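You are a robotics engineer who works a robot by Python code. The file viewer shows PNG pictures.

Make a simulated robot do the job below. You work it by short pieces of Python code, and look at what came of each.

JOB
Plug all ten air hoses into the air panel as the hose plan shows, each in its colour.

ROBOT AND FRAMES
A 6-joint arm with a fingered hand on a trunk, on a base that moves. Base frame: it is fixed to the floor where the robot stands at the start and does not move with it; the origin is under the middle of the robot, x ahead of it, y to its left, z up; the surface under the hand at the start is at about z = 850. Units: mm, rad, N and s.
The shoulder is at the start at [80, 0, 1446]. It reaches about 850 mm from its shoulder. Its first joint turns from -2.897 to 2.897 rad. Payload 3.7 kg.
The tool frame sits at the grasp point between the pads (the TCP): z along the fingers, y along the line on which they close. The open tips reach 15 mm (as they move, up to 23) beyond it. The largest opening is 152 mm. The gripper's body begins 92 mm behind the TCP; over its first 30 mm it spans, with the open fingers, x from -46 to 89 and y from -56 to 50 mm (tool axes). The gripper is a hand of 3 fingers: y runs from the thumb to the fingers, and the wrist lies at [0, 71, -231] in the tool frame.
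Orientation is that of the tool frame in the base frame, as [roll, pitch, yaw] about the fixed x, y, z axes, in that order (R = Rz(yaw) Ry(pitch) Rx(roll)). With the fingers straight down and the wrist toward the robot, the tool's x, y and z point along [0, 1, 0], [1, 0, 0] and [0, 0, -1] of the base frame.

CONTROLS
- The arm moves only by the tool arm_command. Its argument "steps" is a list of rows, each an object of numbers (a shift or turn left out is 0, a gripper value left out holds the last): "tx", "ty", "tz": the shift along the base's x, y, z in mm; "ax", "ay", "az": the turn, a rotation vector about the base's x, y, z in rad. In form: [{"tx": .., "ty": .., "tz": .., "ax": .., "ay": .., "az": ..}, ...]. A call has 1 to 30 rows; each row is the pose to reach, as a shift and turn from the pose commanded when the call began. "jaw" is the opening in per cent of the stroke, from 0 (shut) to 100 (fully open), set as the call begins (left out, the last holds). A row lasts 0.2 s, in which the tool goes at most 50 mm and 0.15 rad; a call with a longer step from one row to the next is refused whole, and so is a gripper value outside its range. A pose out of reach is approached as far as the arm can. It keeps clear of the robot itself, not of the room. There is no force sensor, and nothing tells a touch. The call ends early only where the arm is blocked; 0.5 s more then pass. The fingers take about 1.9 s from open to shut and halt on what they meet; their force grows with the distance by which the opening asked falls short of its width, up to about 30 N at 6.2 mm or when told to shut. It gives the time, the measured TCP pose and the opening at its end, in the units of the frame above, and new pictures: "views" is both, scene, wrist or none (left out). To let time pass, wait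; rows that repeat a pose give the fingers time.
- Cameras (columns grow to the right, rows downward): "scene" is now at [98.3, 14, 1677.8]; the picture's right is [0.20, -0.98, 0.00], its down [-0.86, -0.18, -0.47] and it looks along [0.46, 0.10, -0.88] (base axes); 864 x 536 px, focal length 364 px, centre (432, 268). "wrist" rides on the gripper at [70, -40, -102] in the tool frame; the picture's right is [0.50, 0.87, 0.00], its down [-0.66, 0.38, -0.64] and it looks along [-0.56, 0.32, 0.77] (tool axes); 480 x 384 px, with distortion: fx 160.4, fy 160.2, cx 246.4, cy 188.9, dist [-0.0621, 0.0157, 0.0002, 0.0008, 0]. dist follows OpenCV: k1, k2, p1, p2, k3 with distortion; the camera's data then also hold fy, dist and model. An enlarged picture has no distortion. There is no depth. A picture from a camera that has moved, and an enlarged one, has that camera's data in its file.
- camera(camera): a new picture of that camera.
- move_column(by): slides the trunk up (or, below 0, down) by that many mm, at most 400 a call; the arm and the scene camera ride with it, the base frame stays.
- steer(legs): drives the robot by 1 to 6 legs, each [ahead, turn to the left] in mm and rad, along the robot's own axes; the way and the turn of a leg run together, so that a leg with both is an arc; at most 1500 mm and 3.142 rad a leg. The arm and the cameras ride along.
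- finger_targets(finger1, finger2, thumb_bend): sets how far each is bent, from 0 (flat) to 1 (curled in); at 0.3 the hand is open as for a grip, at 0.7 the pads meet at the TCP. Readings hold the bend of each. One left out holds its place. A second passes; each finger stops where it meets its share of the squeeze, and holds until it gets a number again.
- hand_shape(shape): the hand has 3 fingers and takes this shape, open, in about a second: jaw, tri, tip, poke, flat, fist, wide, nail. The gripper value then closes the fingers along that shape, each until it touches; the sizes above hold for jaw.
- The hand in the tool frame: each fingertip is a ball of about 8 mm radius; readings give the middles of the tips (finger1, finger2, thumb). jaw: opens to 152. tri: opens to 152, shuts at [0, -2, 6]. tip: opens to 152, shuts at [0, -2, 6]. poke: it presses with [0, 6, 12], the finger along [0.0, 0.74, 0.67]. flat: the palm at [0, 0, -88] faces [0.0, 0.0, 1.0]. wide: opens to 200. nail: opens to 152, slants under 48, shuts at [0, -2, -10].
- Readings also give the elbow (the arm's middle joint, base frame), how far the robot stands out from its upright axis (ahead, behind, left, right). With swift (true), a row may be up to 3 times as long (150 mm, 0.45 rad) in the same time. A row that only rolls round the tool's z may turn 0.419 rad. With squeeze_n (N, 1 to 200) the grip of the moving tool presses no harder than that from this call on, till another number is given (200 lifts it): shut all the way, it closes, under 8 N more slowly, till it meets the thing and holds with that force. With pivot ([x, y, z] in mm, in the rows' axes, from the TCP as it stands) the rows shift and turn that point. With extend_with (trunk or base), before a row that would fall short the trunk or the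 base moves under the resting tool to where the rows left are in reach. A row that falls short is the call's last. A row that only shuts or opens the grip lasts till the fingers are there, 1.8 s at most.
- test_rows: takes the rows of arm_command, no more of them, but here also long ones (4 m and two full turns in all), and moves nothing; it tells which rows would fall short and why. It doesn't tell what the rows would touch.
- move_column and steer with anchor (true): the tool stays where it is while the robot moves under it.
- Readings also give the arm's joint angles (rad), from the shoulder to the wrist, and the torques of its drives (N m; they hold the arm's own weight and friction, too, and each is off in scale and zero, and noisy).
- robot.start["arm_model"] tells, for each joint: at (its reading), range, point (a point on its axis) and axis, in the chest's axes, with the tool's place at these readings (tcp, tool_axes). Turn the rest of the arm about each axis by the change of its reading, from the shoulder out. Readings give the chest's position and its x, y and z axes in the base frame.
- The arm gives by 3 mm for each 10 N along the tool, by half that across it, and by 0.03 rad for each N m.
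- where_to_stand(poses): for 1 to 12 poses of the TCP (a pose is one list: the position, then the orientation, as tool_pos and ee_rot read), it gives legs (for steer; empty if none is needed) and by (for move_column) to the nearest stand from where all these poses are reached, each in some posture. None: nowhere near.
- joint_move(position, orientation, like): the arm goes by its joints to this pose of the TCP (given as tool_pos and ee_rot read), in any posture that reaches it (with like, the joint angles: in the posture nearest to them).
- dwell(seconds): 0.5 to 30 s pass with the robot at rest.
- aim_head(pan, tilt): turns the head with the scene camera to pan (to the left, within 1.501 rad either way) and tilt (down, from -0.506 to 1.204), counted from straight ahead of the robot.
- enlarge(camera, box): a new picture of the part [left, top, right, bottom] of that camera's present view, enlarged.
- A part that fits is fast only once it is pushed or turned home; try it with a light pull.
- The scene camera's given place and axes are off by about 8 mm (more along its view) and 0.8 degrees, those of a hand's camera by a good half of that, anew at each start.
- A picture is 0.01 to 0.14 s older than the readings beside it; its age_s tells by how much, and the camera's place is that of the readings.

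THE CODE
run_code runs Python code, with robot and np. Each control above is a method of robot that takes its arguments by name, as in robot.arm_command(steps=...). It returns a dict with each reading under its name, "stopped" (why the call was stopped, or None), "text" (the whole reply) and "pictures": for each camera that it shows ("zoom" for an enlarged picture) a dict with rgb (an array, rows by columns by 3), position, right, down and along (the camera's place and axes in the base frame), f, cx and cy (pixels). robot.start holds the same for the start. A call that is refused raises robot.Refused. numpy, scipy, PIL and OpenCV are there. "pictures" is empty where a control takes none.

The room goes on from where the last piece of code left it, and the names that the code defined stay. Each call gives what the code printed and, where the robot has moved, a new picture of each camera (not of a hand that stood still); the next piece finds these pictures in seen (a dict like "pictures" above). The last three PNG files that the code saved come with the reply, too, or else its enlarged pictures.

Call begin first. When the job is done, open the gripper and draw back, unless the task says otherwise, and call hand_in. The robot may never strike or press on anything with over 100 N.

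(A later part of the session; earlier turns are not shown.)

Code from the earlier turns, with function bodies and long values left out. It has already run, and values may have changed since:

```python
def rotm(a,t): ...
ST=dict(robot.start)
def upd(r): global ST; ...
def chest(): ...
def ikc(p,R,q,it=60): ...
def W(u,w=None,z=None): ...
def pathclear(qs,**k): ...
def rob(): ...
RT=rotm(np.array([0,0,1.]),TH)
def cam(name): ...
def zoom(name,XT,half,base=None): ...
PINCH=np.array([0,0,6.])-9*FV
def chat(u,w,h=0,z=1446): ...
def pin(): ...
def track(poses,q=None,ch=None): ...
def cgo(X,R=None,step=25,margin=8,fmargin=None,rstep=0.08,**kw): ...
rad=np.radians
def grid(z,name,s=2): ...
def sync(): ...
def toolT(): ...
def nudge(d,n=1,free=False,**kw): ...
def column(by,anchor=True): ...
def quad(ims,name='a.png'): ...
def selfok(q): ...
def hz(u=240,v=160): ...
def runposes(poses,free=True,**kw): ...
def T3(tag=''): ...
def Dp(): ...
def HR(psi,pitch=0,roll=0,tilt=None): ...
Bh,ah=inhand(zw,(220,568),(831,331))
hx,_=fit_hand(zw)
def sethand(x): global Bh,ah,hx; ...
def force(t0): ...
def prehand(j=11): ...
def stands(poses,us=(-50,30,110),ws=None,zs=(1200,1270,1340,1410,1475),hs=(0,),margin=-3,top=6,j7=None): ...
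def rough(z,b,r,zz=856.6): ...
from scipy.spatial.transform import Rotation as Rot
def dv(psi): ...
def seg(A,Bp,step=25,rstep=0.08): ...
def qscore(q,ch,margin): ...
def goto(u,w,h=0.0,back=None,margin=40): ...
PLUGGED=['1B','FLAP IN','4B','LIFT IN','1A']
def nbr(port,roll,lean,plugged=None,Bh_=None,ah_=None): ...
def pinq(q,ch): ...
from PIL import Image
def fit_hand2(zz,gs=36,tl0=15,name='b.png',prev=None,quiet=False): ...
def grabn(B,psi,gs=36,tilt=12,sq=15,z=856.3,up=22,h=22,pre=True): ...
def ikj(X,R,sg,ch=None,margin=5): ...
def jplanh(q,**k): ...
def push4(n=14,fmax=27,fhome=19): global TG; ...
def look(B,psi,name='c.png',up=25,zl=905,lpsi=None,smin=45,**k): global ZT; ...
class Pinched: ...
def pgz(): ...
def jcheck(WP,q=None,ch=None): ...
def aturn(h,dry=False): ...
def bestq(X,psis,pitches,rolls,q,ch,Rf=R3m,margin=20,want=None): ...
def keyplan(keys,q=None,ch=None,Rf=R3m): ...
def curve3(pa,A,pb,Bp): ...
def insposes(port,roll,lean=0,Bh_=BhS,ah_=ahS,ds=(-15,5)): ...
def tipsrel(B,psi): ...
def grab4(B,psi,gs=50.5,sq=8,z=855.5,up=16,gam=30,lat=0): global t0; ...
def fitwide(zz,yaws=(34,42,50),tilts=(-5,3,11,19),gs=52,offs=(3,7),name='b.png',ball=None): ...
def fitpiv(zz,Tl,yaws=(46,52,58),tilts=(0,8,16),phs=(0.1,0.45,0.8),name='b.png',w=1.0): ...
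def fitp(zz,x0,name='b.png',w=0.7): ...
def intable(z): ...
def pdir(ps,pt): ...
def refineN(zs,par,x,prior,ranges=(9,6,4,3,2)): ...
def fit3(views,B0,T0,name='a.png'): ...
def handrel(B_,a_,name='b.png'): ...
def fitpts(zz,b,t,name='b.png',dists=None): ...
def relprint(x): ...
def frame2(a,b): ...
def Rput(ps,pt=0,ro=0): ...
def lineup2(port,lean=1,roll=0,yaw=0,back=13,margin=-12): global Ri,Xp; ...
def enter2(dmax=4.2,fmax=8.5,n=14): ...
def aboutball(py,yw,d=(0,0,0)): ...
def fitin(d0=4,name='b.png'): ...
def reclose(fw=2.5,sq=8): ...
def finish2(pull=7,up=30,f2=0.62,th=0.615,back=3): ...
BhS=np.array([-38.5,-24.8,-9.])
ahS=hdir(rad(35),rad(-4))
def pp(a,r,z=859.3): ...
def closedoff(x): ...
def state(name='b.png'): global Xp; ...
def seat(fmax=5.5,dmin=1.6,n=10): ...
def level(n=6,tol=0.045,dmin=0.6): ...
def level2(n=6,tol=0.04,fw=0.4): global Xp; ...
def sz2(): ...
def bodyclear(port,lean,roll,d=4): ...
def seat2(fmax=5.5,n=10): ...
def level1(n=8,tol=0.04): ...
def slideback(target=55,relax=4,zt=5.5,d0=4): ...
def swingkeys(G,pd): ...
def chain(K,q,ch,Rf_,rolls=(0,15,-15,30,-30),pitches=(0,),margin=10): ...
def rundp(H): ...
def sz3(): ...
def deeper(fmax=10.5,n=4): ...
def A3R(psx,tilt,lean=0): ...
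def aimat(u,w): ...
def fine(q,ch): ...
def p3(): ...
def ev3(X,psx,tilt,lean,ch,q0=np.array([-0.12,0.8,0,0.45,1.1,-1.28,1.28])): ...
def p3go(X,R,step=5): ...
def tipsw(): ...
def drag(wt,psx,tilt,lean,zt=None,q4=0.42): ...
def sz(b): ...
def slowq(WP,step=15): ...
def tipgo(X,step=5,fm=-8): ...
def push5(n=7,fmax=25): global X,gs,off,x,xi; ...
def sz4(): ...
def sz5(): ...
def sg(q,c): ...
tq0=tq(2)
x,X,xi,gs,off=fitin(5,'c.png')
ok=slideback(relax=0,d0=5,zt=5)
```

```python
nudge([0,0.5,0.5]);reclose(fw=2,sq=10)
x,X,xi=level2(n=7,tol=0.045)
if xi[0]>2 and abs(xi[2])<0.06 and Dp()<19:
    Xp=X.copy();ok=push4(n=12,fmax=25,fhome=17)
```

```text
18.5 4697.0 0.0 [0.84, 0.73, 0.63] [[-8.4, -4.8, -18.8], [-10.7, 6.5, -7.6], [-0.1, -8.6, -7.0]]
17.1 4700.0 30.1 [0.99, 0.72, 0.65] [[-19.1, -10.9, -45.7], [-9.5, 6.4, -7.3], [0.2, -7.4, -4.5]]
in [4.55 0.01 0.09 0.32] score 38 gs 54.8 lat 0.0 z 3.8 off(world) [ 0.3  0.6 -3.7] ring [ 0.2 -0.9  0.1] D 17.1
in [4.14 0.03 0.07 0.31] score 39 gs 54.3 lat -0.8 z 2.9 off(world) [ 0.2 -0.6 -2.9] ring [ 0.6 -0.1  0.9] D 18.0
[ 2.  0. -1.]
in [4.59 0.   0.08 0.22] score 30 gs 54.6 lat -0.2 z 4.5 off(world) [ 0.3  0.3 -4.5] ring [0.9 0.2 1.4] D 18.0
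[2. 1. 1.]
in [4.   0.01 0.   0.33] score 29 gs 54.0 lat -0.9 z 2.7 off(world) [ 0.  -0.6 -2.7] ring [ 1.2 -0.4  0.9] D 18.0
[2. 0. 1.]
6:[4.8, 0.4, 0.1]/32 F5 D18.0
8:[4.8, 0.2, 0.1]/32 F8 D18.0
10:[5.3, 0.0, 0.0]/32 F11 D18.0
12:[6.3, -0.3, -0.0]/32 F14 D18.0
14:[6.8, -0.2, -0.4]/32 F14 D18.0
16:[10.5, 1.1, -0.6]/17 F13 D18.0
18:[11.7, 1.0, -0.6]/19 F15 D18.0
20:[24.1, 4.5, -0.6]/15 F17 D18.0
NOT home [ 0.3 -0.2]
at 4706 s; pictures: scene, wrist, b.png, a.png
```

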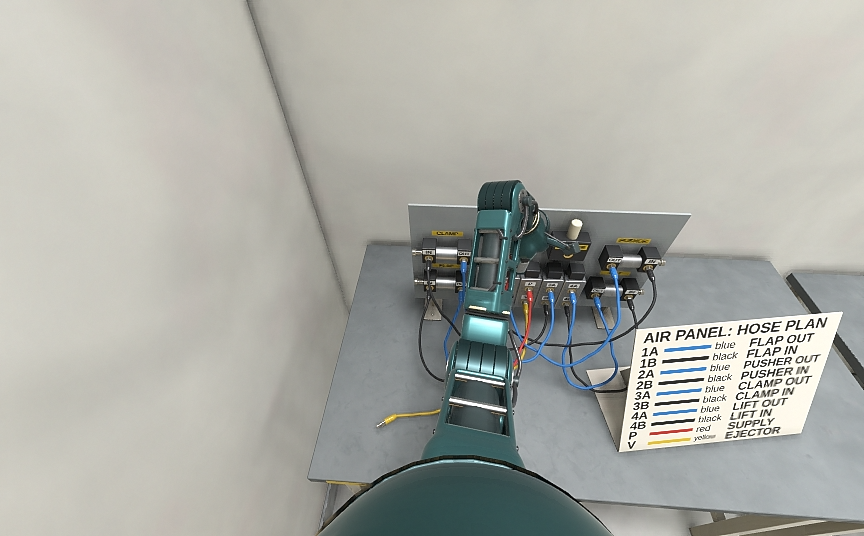

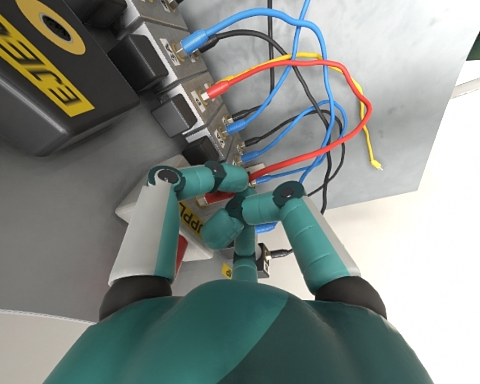

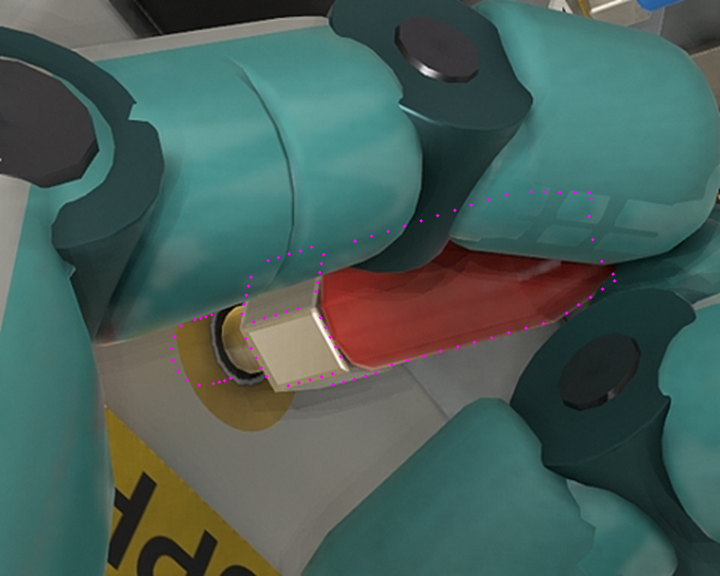

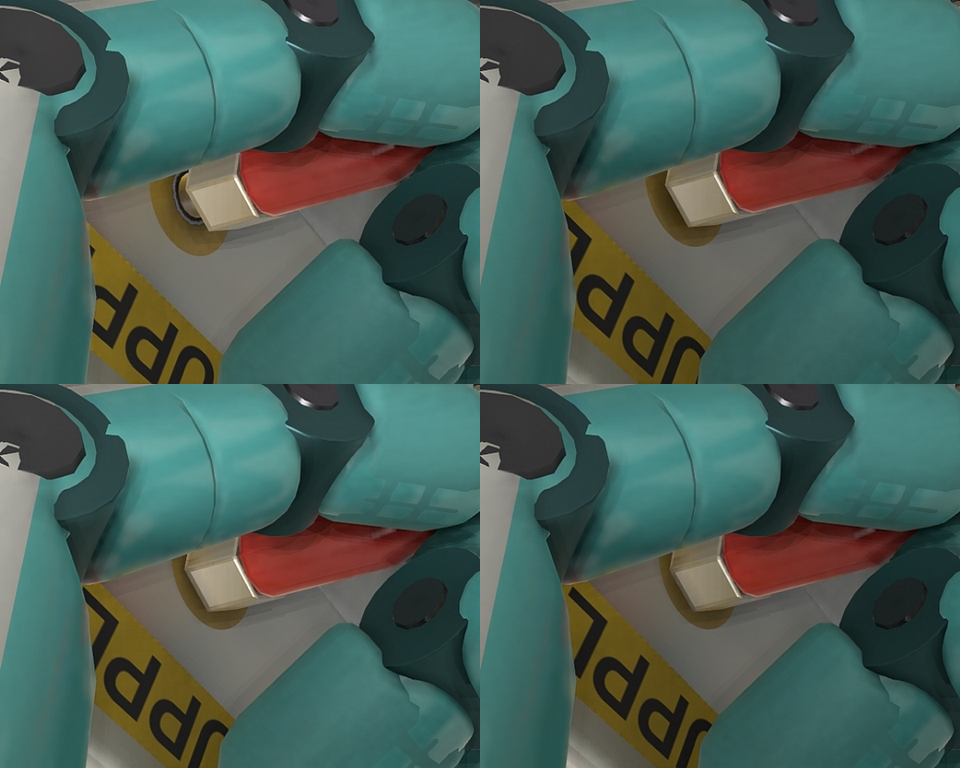

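```python
nudge([-7,0,0],2);finish2(pull=9,f2=0.63,th=0.6)
```

```text
neutral (array([11.3,  0.2,  0.2]), 21) [5. 0. 1.]
pull 10.0 (array([ 6.9,  1. , -0. ]), 20) [-5.  1. -2.] 18.0
29.1 [ 1. -0. -2.]
at 4715 s; pictures: scene, wrist, a.png
```

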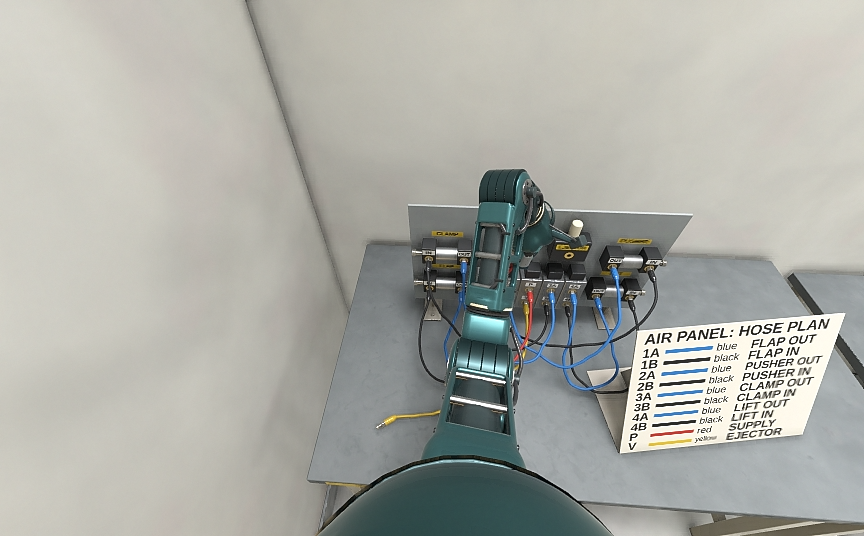

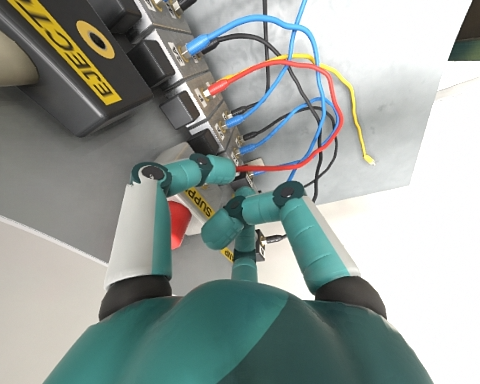

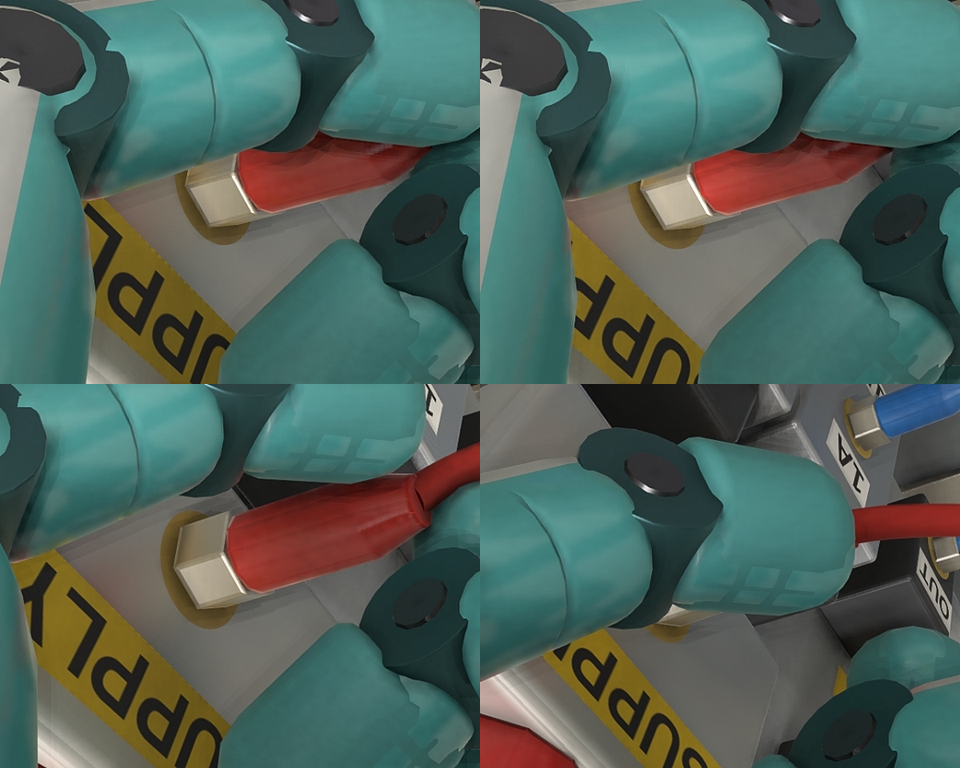

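```python
PLUGGED.append('SUPPLY')
cgo(pin()[0]+[-35,0,45],HR(0,16,0),margin=-12,fmargin=-25)
z=zoom('scene',[340,545,857],45);ZS=z;grid(z,'b.png',1);print(np.round(ST['joint angles'],2),pin()[0].round())
```

```text
[ 0.13  0.64  0.    1.93 -0.51 -1.79 -2.47] [ 535.  277. 1216.]
at 4716 s; pictures: scene, wrist, b.png
```

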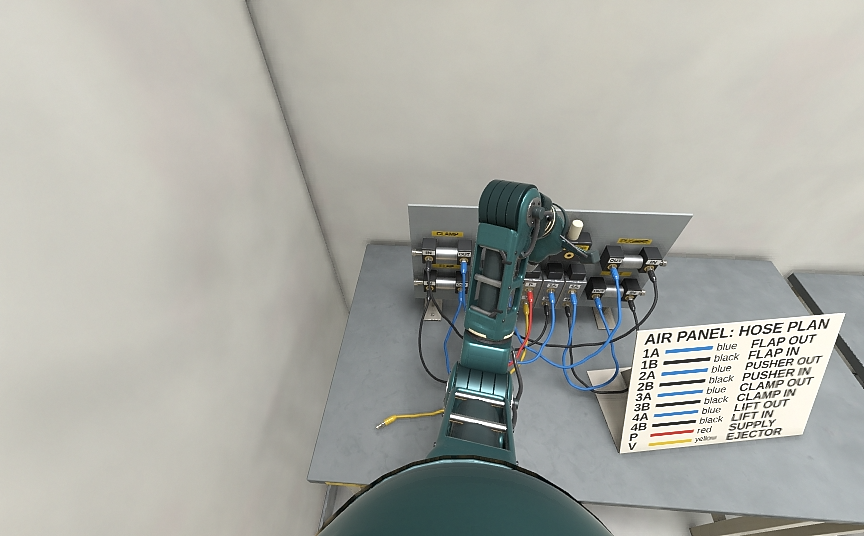

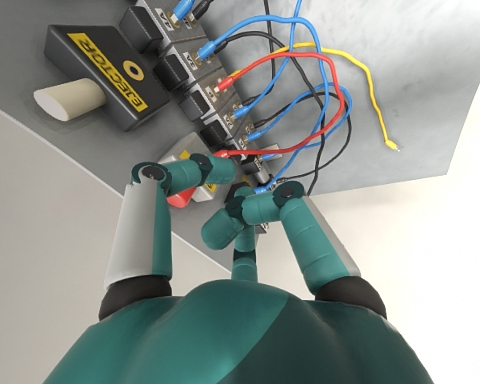

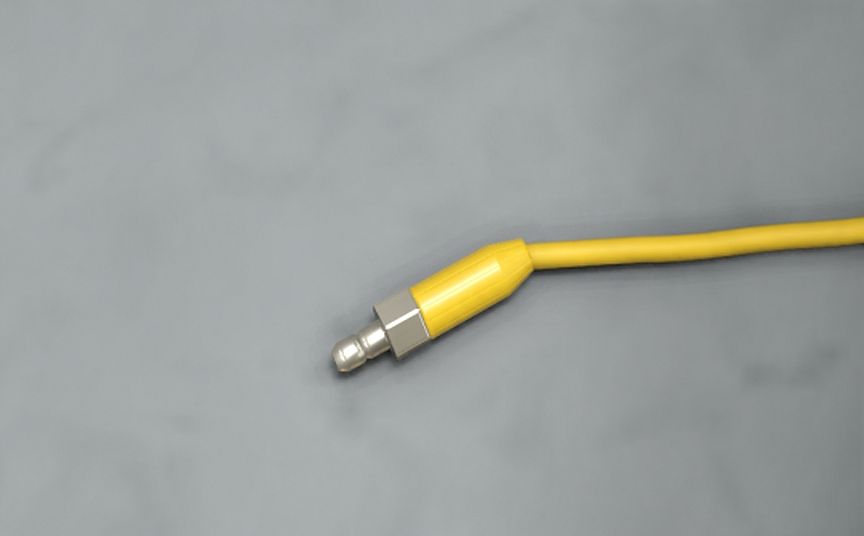

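```python
B,psi=rough(ZS,(348,353),(530,255));pd=np.degrees(psi);G=B-39.5*dv(psi)
K=[(G+[-5,-5,35],pd+3,0),([310,485,905],140,0),([285,435,915],158,0),([270,378,920],177,0),([264,320,920],197,0),([267,265,920],216,0),([280,218,920],236,0),([300,182,925],256,0),([325,158,942],276,0),([350,145,965],296,0),([372,140,995],315,0)]
res=[]
for u in (-230,-190,-150):
    for w in (300,335,398):
        ch=chat(u,w,0,1470);b=ikj(G,HR(pd,0,0),1,ch)
        if b is None: continue
        with Pinched(): n,bb=chain(K,b[1],ch,lambda p,pt,ro:HR(p,pt,ro),rolls=(0,12,-12,24,36),pitches=(0,10,-10))
        res.append((n,round(min(bb[0],b[0]),2),u,w,[h[2:4] for h in bb[2]]))
res.sort(key=lambda a:(-a[0],-a[1]));print(*res[:6],sep='\n')
with Pinched(): o=stands(insposes('EJECTOR',0,lean=5,ds=(-15,12))+insposes('EJECTOR',0,lean=8,ds=(-80,)),us=(-130,-90,-40,10),ws=(240,290,335,398),zs=(1470,),j7=-1,margin=-3,top=10)
print([(r,nbr('EJECTOR',r,5,Bh_=BhS,ah_=ahS)) for r in (-10,0,10)])
```

```text
rough [319.3 562.  856.6] 122.2 47.6
(11, 0.13, -190, 300, [(0, -10), (12, -10), (24, -10), (36, -10), (36, -10), (36, -10), (36, -10), (36, 0), (24, 0), (12, 0), (0, 0)])
(11, 0.13, -190, 335, [(12, -10), (24, -10), (36, -10), (36, -10), (36, -10), (36, -10), (36, 0), (24, 10), (12, 0), (0, 0), (0, 0)])
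(11, 0.13, -190, 398, [(12, -10), (24, 0), (36, 0), (36, -10), (36, -10), (36, -10), (36, 0), (24, 0), (12, 0), (0, 0), (0, 0)])
(11, 0.1, -150, 398, [(24, -10), (36, 0), (36, -10), (36, -10), (36, -10), (36, -10), (36, 0), (24, 0), (12, 0), (0, 0), (0, 0)])
(11, 0.09, -150, 300, [(12, 0), (12, -10), (24, -10), (36, -10), (36, -10), (36, -10), (36, -10), (36, 0), (24, 0), (12, 0), (0, 0)])
(11, 0.09, -150, 335, [(12, -10), (24, -10), (36, -10), (36, -10), (36, -10), (36, -10), (36, 0), (36, 0), (24, 0), (12, 0), (0, 0)])
[(-10, (59.5, 'PUSHER OUT', 23)), (0, (57.3, 'PUSHER OUT', 22)), (10, (52.8, 'PUSHER OUT', 20))]
at 4716 s; pictures: none, as the robot has not moved
```

```python
with Pinched(): o=stands(insposes('EJECTOR',0,lean=5,ds=(-15,4))+insposes('EJECTOR',0,lean=8,ds=(-80,)),us=(-130,-90,-40,10),ws=(240,290,335,398),zs=(1470,),j7=-1,margin=-10,top=16)
```

```text
(np.float64(0.49), -130, 290, 0, 1470, array([ 0.14,  0.94,  0.  ,  0.94, -0.5 , -1.32, -2.3 ]))
(0.48, -90, 335, 0, 1470, array([ 0.23,  0.82,  0.  ,  1.19, -0.44, -1.4 , -2.44]))
(0.45, -130, 240, 0, 1470, array([ 0.05,  0.92,  0.  ,  0.99, -0.55, -1.39, -2.23]))
(0.42, -90, 290, 0, 1470, array([ 0.15,  0.8 ,  0.  ,  1.25, -0.48, -1.46, -2.38]))
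(0.4, -90, 398, 0, 1470, array([ 0.35,  0.89,  0.  ,  1.06, -0.38, -1.29, -2.51]))
(0.38, -40, 335, 0, 1470, array([ 0.26,  0.68,  0.  ,  1.5 , -0.42, -1.53, -2.52]))
(np.float64(0.37), -130, 335, 0, 1470, array([ 0.22,  0.98,  0.  ,  0.86, -0.47, -1.25, -2.34]))
(0.37, -90, 240, 0, 1470, array([ 0.05,  0.78,  0.  ,  1.29, -0.54, -1.52, -2.32]))
(0.33, -40, 290, 0, 1470, array([ 0.17,  0.65,  0.  ,  1.55, -0.47, -1.59, -2.46]))
(0.33, -40, 398, 0, 1470, array([ 0.38,  0.73,  0.  ,  1.38, -0.35, -1.44, -2.6 ]))
(0.31, 10, 335, 0, 1470, array([ 0.29,  0.55,  0.  ,  1.74, -0.4 , -1.64, -2.59]))
(0.28, -40, 240, 0, 1470, array([ 0.06,  0.64,  0.  ,  1.58, -0.53, -1.65, -2.4 ]))
(0.26, 10, 290, 0, 1470, array([ 0.19,  0.53,  0.  ,  1.79, -0.47, -1.69, -2.53]))
(0.2, 10, 240, 0, 1470, array([ 0.07,  0.51,  0.  ,  1.82, -0.54, -1.74, -2.46]))
at 4716 s; pictures: none, as the robot has not moved
```

```python
HB=[([385,-60,850],[619,490,1150]),([300,250,850],[420,600,880])]
cgo(pin()[0]+[-40,0,40],HR(0,26,0),margin=0,fmargin=-5);print(np.round(ST['joint angles'],2))
qh=np.array([0.1,0.5,0,2.3,-0.3,-1.75,-1.8]);print(pinq(qh,chest())[0].round());jplanh(qh)
goto(-195,335,0,back=True);prehand(14);print(pin()[0].round())
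ch=chest();b=ikj(G,HR(pd,0,0),1,ch);print(b)
with Pinched(): n,bb=chain(K,b[1],ch,lambda p,pt,ro:HR(p,pt,ro),rolls=(0,12,-12,24,36),pitches=(0,10,-10))
print(n,bb[0]);[print(np.round(h[0]),h[1:4],h[4].round(2)) for h in bb[2]]
b=ikj(G+[0,0,75],HR(pd,0,0),1,ch);print(b)
```

```text
[ 0.16  0.57  0.    2.24 -0.48 -1.86 -2.49]
[ 543.  355. 1296.]
rob [-188.53  335.64   -0.  ]
32.1 4727.3 27.5 [1.0, 0.71, 0.56] [[-18.2, -10.6, -47.4], [-15.6, 9.0, -9.1], [0.4, -18.8, -10.2]]
[ 404.  304. 1296.]
(np.float64(0.51), array([-0.287,  0.51 ,  0.   ,  0.762,  0.654, -0.858,  2.012]))
11 0.12003682482177723
[335. 524. 892.] (np.float64(125.24456154759658), 12, -10) [-0.39  0.58  0.    0.83  0.29 -1.07  2.3 ]
[310 485 905] (140, 24, -10) [-0.37  0.59  0.    0.85  0.24 -1.34  2.13]
[285 435 915] (158, 36, 0) [-0.33  0.68  0.    0.65  0.21 -1.58  1.84]
[270 378 920] (177, 36, -10) [-0.3   0.32  0.    1.31  0.05 -1.78  1.52]
[264 320 920] (197, 36, -10) [-0.17  0.18  0.    1.53 -0.02 -1.86  1.03]
[267 265 920] (216, 36, -10) [ 0.01  0.1   0.    1.63 -0.09 -1.85  0.5 ]
[280 218 920] (236, 36, 0) [ 0.11  0.14  0.    1.56 -0.3  -1.85  0.01]
[300 182 925] (256, 24, 10) [ 0.17  0.31  0.    1.35 -0.5  -1.88 -0.46]
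[325 158 942] (276, 12, 0) [ 0.3   0.52  0.    1.12 -0.48 -1.86 -0.97]
[350 145 965] (296, 0, 0) [ 0.25  0.72  0.    0.8  -0.66 -1.75 -1.27]
[372 140 995] (315, 0, 0) [ 0.24  0.69  0.    0.97 -0.7  -1.65 -1.61]
(0.76, array([-0.287,  0.429,  0.   ,  1.198,  0.527, -1.154,  2.245]))
at 4727 s; pictures: scene, wrist
```

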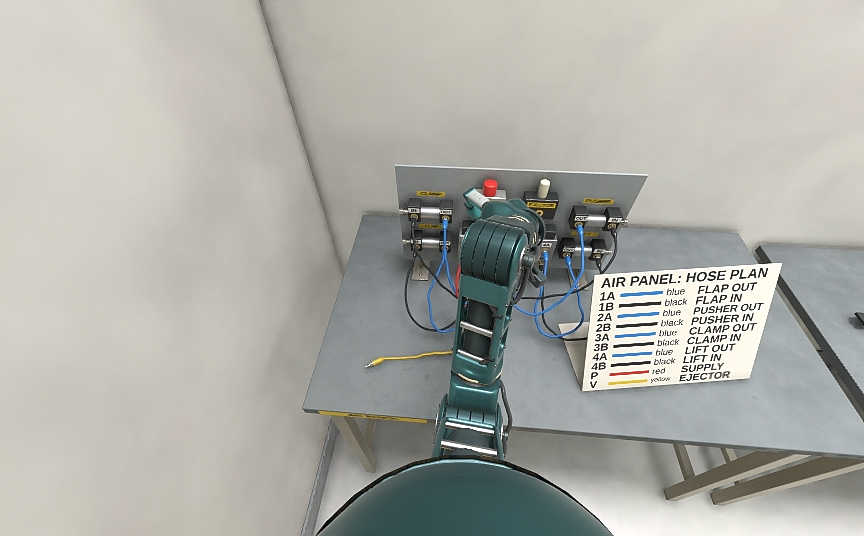

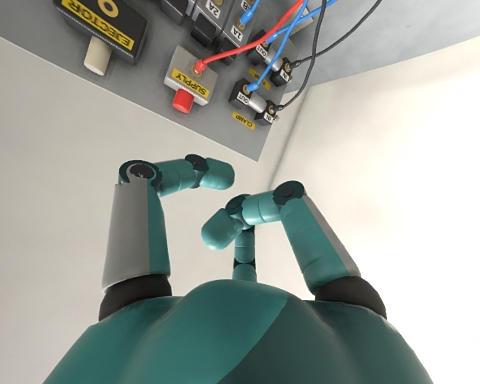

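```python
SW=bb[2]
jplanh(np.array([-0.3,0.3,0,2.0,0.1,-1.5,0.2]));jplanh(np.array([-0.3,0.3,0,1.8,0.3,-1.45,1.9]));jplanh(b[1]);sync()
B,psi=look(B,psi,up=20)
s=grabn(B,psi,gs=39.5,tilt=0,sq=15,z=856.6,up=22,h=25,pre=False);print(s)
```

```text
table fit [317.2 560.7 856.4] psi 124.2 pitch 1.8 score 87
dz [-1.1  0.5  2.3]
27.0 4748.6 6.6 [0.83, 0.72, 0.59] [[-5.3, -3.8, -20.5], [-13.7, 9.0, -9.4], [0.1, -14.2, -10.0]]
24.9 4749.5 2.2 [0.86, 0.72, 0.6] [[-11.3, -6.4, -22.6], [-13.1, 8.2, -10.6], [-0.4, -13.2, -10.6]]
23.7 4753.1 26.2 [1.0, 0.72, 0.94] [[-18.3, -10.5, -48.3], [-13.0, 7.7, -9.4], [0.4, -11.7, -11.7]]
hand fit [-38.5 -24.   -9.2] yaw 33.9 tilt -3.2 gs 38.8 off [ 0.  -0.4  3.5] score 48
47.72236529549383
at 4753 s; pictures: scene, wrist, c.png, a.png, b.png
```

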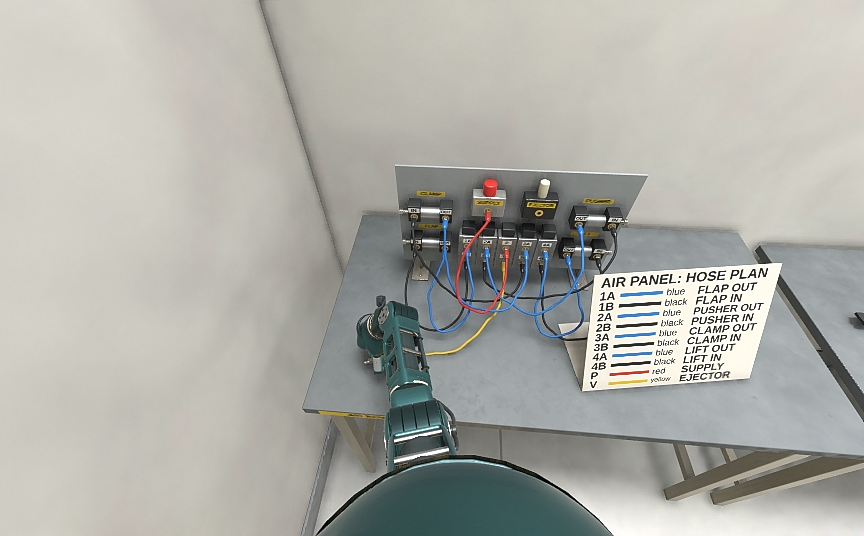

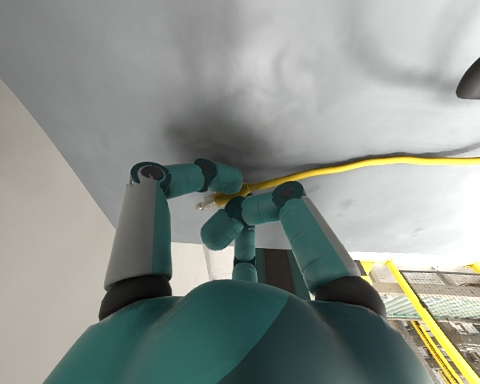

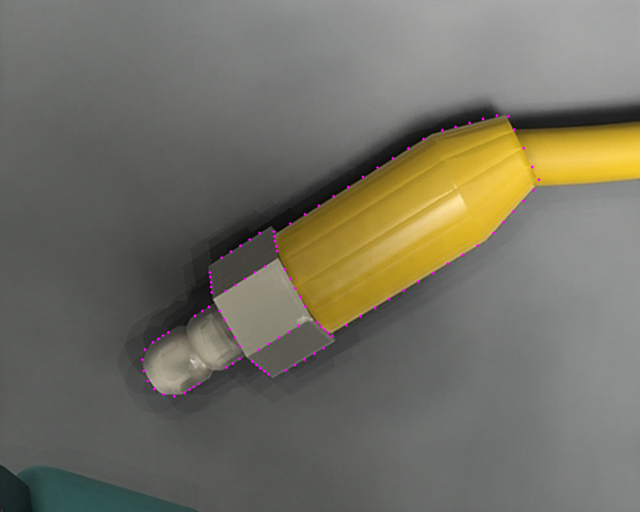

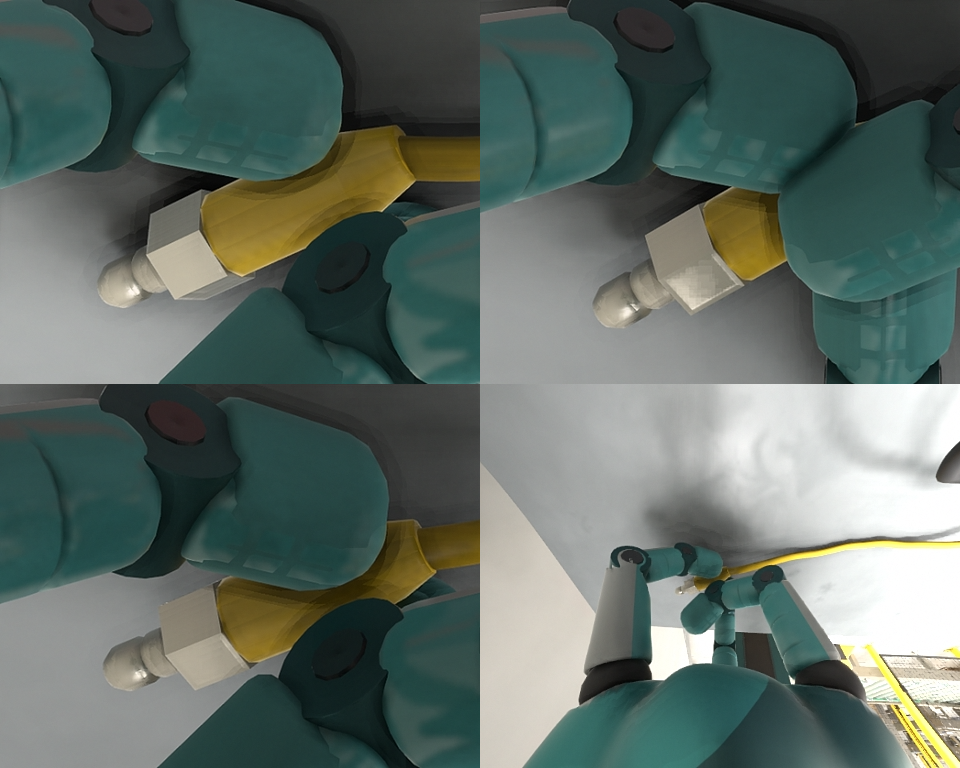

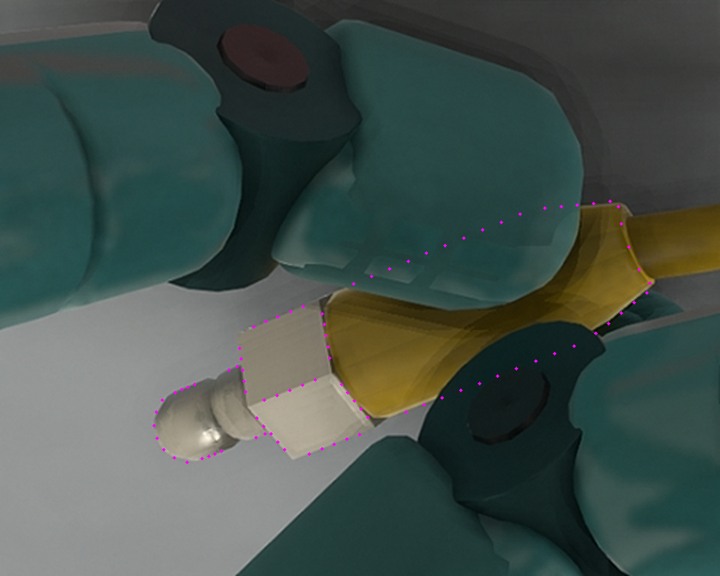

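```python
ims=[];hs=[]
for k in (SW[0:3],SW[3:6]):
    rundp(k);ims.append(sz3());hs.append(cam('wrist')['rgb']);T3(Dp())
quad(ims);quad(hs,'b.png')
```

```text
24.6 4756.3 26.1 [1.0, 0.72, 0.94] [[-18.3, -10.5, -48.3], [-14.4, 7.9, -9.9], [0.4, -11.7, -11.7]]
23.9 4759.7 26.0 [1.0, 0.72, 0.94] [[-18.3, -10.5, -48.3], [-13.3, 7.9, -11.7], [0.4, -11.7, -11.7]]
at 4760 s; pictures: scene, wrist, a.png, b.png
```

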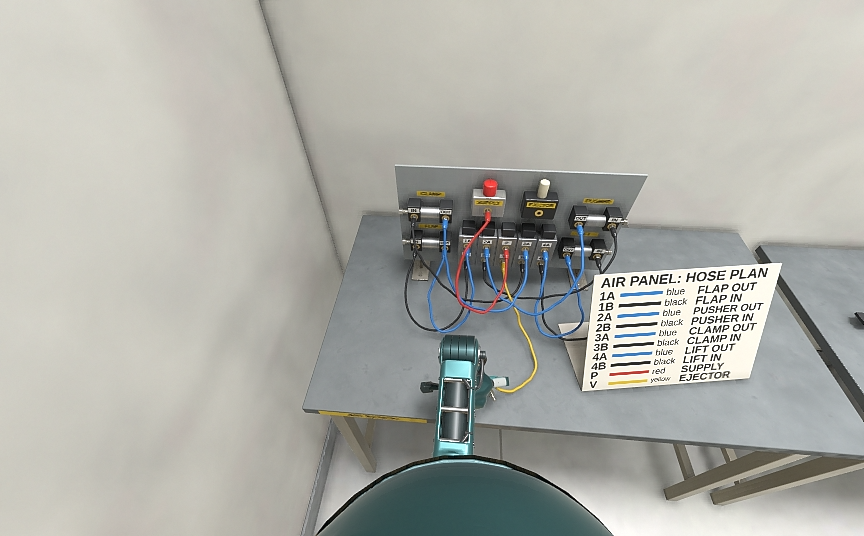

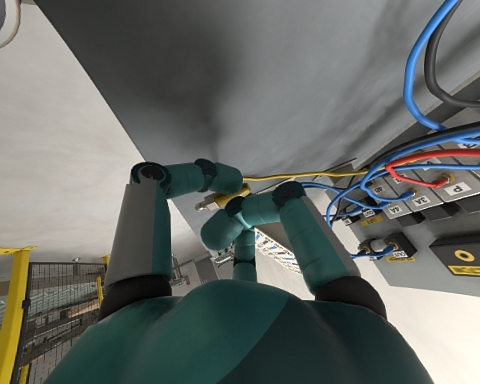

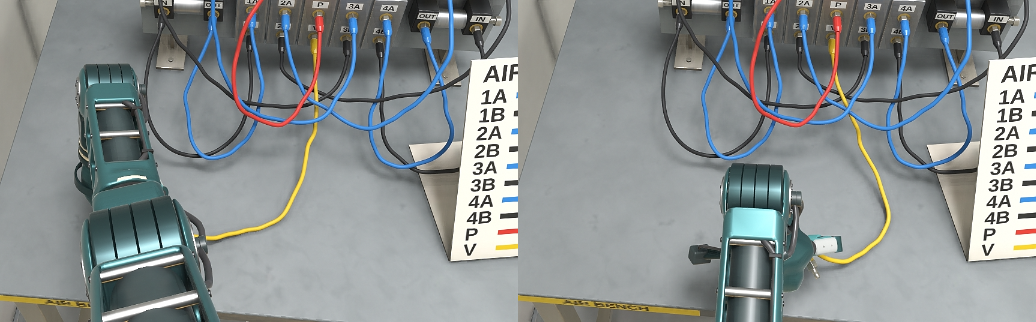

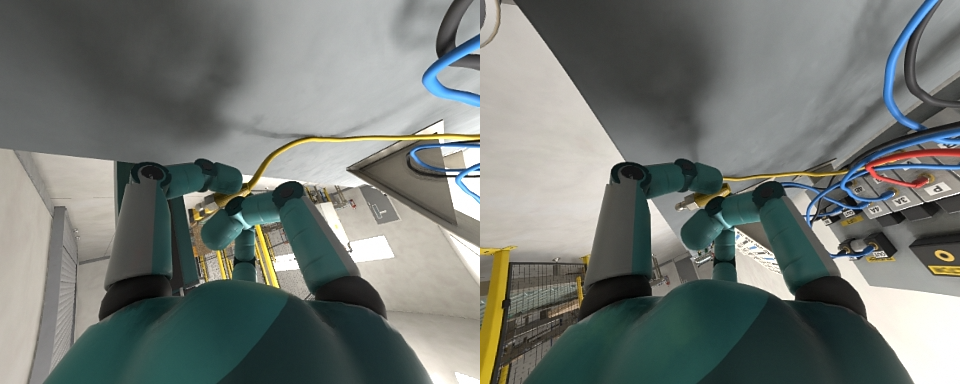

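```python
q=np.array(ST['joint angles']);ch=chest()
def HT(p,pt,ro): return rotm(np.array([0,1.,0]),rad(-ro))@rotm(np.array([1.,0,0]),rad(pt))@HR(p,0,0)
R=pin()[1];print(R[:,2].round(2),(R@ah).round(2))
for ro in (20,30,40):
    for pt in (-30,-20,-10,0,10,20,30): print(ro,pt,round(np.degrees(Rot.from_matrix(HT(216,pt,ro)@R.T).magnitude())),end=' | ')
K2=[([262,255,965],212,0),([258,240,1020],210,0),([270,222,1075],210,0),([300,205,1120],220,0),([335,192,1148],245,0),([365,182,1162],275,0),([395,172,1170],305,0),([425,163,1170],333,0),([455,157,1165],356,0)]
def chain2(K,q,ch,margin=10):
    beam=[(9,q,[])]
    for i,(X,p,fixed) in enumerate(K):
        nb={}
        for m,q0,hist in beam:
            for ro in (10,20,30,40,50,60):
                for pt in (-25,-12,0,12,25):
                    if hist and (abs(ro-hist[-1][2])>11 or abs(pt-hist[-1][3])>14): continue
                    R=HT(p,pt,ro);c,C=ch;qq,e=ikc(C.T@(W(np.array(X,float)-R@PINCH)-c),C.T@RT@R,q0,30)
                    if e>0.5 or np.abs(qq-q0).max()>0.9: continue
                    mm=min(m,qscore(qq,ch,margin),0.16)-0.0001*(ro+abs(pt))
                    if mm>0.02 and mm>nb.get((ro,pt),(0,))[0]: nb[(ro,pt)]=(mm,qq,hist+[(X,p,ro,pt,qq)])
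        if not nb: return i,max(beam,key=lambda a:a[0])
        beam=sorted(nb.values(),key=lambda a:-a[0])[:10]
    return len(K),max(beam,key=lambda a:a[0])
with Pinched(): n,bb=chain2(K2,q,ch)
print();print(n,bb[0]);_=[print(h[0],h[1:4],h[4].round(2),(HT(h[1],h[3],h[2])@ah).round(2)) for h in bb[2]]
```

```text
[ 0.46 -0.39 -0.8 ] [-0.85 -0.51 -0.17]
20 -30 11 | 20 -20 10 | 20 -10 16 | 20 0 25 | 20 10 35 | 20 20 44 | 20 30 54 | 30 -30 8 | 30 -20 4 | 30 -10 13 | 30 0 23 | 30 10 33 | 30 20 43 | 30 30 53 | 40 -30 14 | 40 -20 12 | 40 -10 17 | 40 0 26 | 40 10 35 | 40 20 44 | 40 30 54 | 
4 0.07782050417190617
[262, 255, 965] (212, 50, 0) [ 0.43 -0.08  0.    1.91  0.38 -1.73  0.01] [-0.61 -0.47 -0.64]
[258, 240, 1020] (210, 50, -12) [ 0.33 -0.09  0.    2.13  0.24 -1.82  0.28] [-0.69 -0.42 -0.59]
[270, 222, 1075] (210, 60, -25) [ 0.22 -0.12  0.    2.27  0.06 -1.69  0.48] [-0.65 -0.37 -0.66]
[300, 205, 1120] (220, 60, -25) [ 0.21  0.06  0.    2.27 -0.05 -1.92  0.33] [-0.66 -0.51 -0.55]
at 4760 s; pictures: none, as the robot has not moved
```

```python
K2=[([265,255,965],214,0),([270,240,1020],212,0),([290,222,1075],214,0),([320,205,1118],226,0),([350,192,1145],248,0),([375,182,1160],275,0),([400,172,1168],305,0),([425,163,1168],333,0),([445,157,1165],356,0)]
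for bu in (-260,-310):
    c2=chat(bu,335,0,1478);q2=track([toolT()],q,c2)[0];print(bu,q2.round(2))
    with Pinched(): n,bb=chain2(K2,q2,c2)
    print(n,bb[0]);_=[print(h[0],h[1:4],h[4].round(2),(HT(h[1],h[3],h[2])@ah).round(2)) for h in bb[2]]
```

```text
-260 [ 0.01  0.32  0.    1.28 -0.09 -1.73  0.51]
9 0.1111651023261003
[265, 255, 965] (214, 40, 0) [ 0.29  0.22  0.    1.58  0.3  -1.83  0.13] [-0.7  -0.5  -0.51]
[270, 240, 1020] (212, 50, 0) [ 0.37  0.17  0.    1.79  0.38 -1.83  0.11] [-0.61 -0.47 -0.64]
[290, 222, 1075] (214, 60, 0) [ 0.42  0.19  0.    1.89  0.43 -1.8   0.04] [-0.48 -0.5  -0.72]
[320, 205, 1118] (226, 60, -12) [ 0.27  0.29  0.    1.93  0.09 -1.85  0.1 ] [-0.54 -0.64 -0.54]
[350, 192, 1145] (248, 60, -12) [ 0.21  0.4   0.    1.85 -0.19 -1.87 -0.23] [-0.43 -0.87 -0.26]
[375, 182, 1160] (275, 60, 0) [ 0.26  0.45  0.    1.79 -0.26 -1.71 -0.77] [-0.04 -1.    0.05]
[400, 172, 1168] (305, 50, 0) [ 0.21  0.54  0.    1.66 -0.5  -1.56 -1.23] [ 0.29 -0.85  0.43]
[425, 163, 1168] (333, 40, 0) [ 0.21  0.62  0.    1.52 -0.56 -1.33 -1.67] [ 0.62 -0.51  0.59]
[445, 157, 1165] (356, 30, 0) [ 0.23  0.71  0.    1.36 -0.47 -1.16 -2.1 ] [ 0.83 -0.14  0.54]
Traceback (most recent call last):
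  File "code779", line 3, in <module>
    c2=chat(bu,335,0,1478);q2=track([toolT()],q,c2)[0];print(bu,q2.round(2))
                              ~~~~~^^^^^^^^^^^^^^^^
  File "code30", line 15, in track
    assert np.abs(q2-q).max()<0.6,('jump',q.round(2),q2.round(2))
           ^^^^^^^^^^^^^^^^^^^^^^
AssertionError: ('jump', array([ 0.01,  0.1 ,  0.  ,  1.63, -0.09, -1.85,  0.49]), array([ 0.01,  0.51,  0.  ,  0.98, -0.09, -1.61,  0.52]))
at 4760 s; pictures: none, as the robot has not moved
```

```python
r=upd(robot.steer(legs=[[-72.0,0.0]],anchor=True));sync();column(1477-chest()[0][2]);print(rob().round(2),pin()[0].round(),Dp())
with Pinched(): n,bb=chain2(K2,np.array(ST['joint angles']),chest())
print(n,bb[0],[h[1:4] for h in bb[2]]);assert n==len(K2);SW2=bb[2]
def runht(H):
    A=pin();poses=[]
    for X,p,ro,pt,q in H:
        Bp=(np.array(X,float),HT(p,pt,ro));poses+=seg(A,Bp,12,0.06);A=Bp
    qs=track(poses)
    with Pinched(): c=pathclear(qs)
    assert c[0]>5 and all(selfok(q) for q in qs),c
    runposes(poses)
ims=[];hs=[]
for k in (SW2[:2],SW2[2:4]):
    runht(k);ims.append(sz3());hs+=[cam('wrist')['rgb'],hz(240,185)['rgb']];T3(Dp())
quad(ims);quad(hs,'b.png')
```

```text
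[-259.03  337.71    0.01] [270. 266. 921.] 23.9
9 0.11009999999999996 [(214, 40, 0), (212, 50, 0), (214, 60, 0), (226, 60, -12), (248, 60, -25), (275, 60, -12), (305, 50, 0), (333, 40, 0), (356, 30, 0)]
23.9 4765.5 26.0 [1.0, 0.72, 0.94] [[-18.3, -10.5, -48.3], [-13.3, 7.9, -11.7], [0.4, -11.7, -11.7]]
23.9 4768.1 26.0 [1.0, 0.72, 0.94] [[-18.3, -10.5, -48.3], [-13.3, 7.9, -11.7], [0.4, -11.7, -11.7]]
at 4768 s; pictures: scene, wrist, a.png, b.png
```

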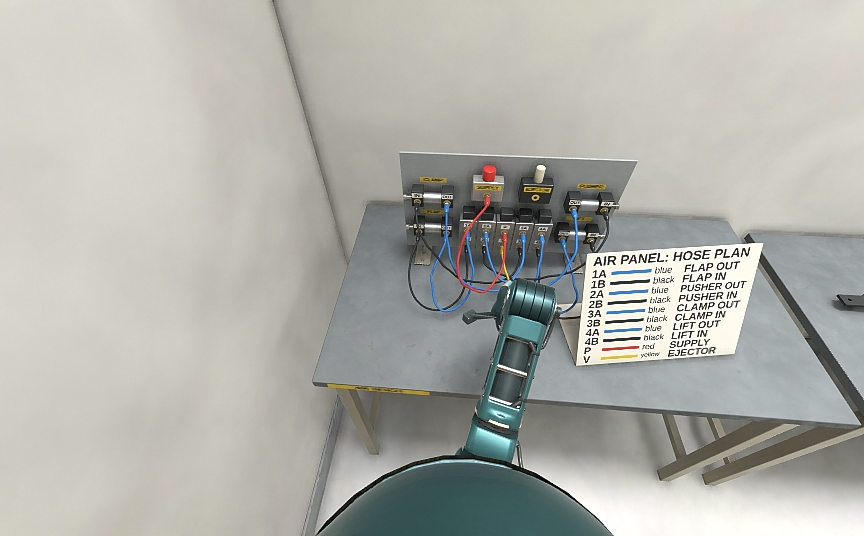

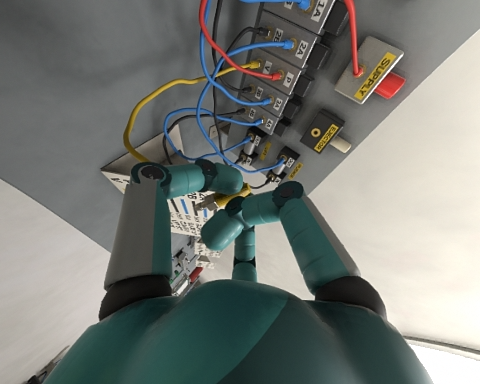

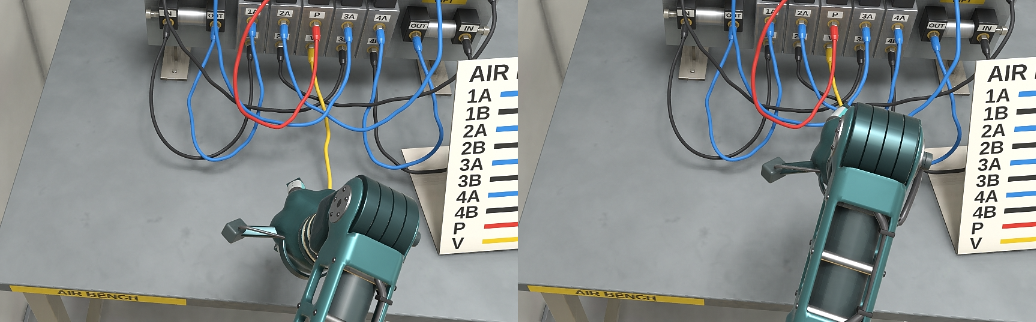

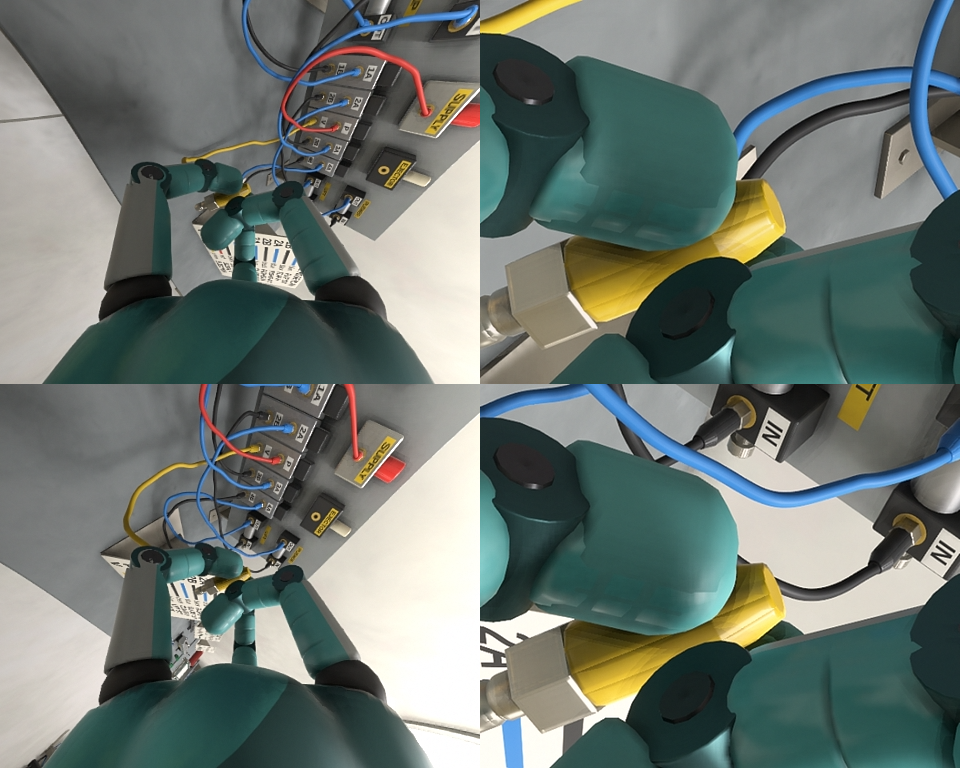

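```python
ims=[];hs=[]
for k in (SW2[4:6],SW2[6:]):
    runht(k);ims.append(sz3());hs+=[cam('wrist')['rgb'],hz(240,185)['rgb']];T3(Dp())
quad(ims);quad(hs,'c.png');s=fit_hand2(hz(218,192),39,0,prev=hx)
```

```text
24.6 4772.1 25.9 [1.0, 0.72, 0.94] [[-18.3, -10.5, -48.3], [-14.1, 8.2, -11.2], [0.4, -11.7, -11.7]]
24.6 4778.0 25.9 [1.0, 0.72, 0.94] [[-18.3, -10.5, -48.3], [-14.1, 8.2, -11.2], [0.4, -11.7, -11.7]]
hand fit [-38.  -24.9  -8.5] yaw 36.3 tilt -2.0 gs 38.7 off [ 0.  -0.3  4.3] score 49
at 4778 s; pictures: scene, wrist, a.png, c.png, b.png
```

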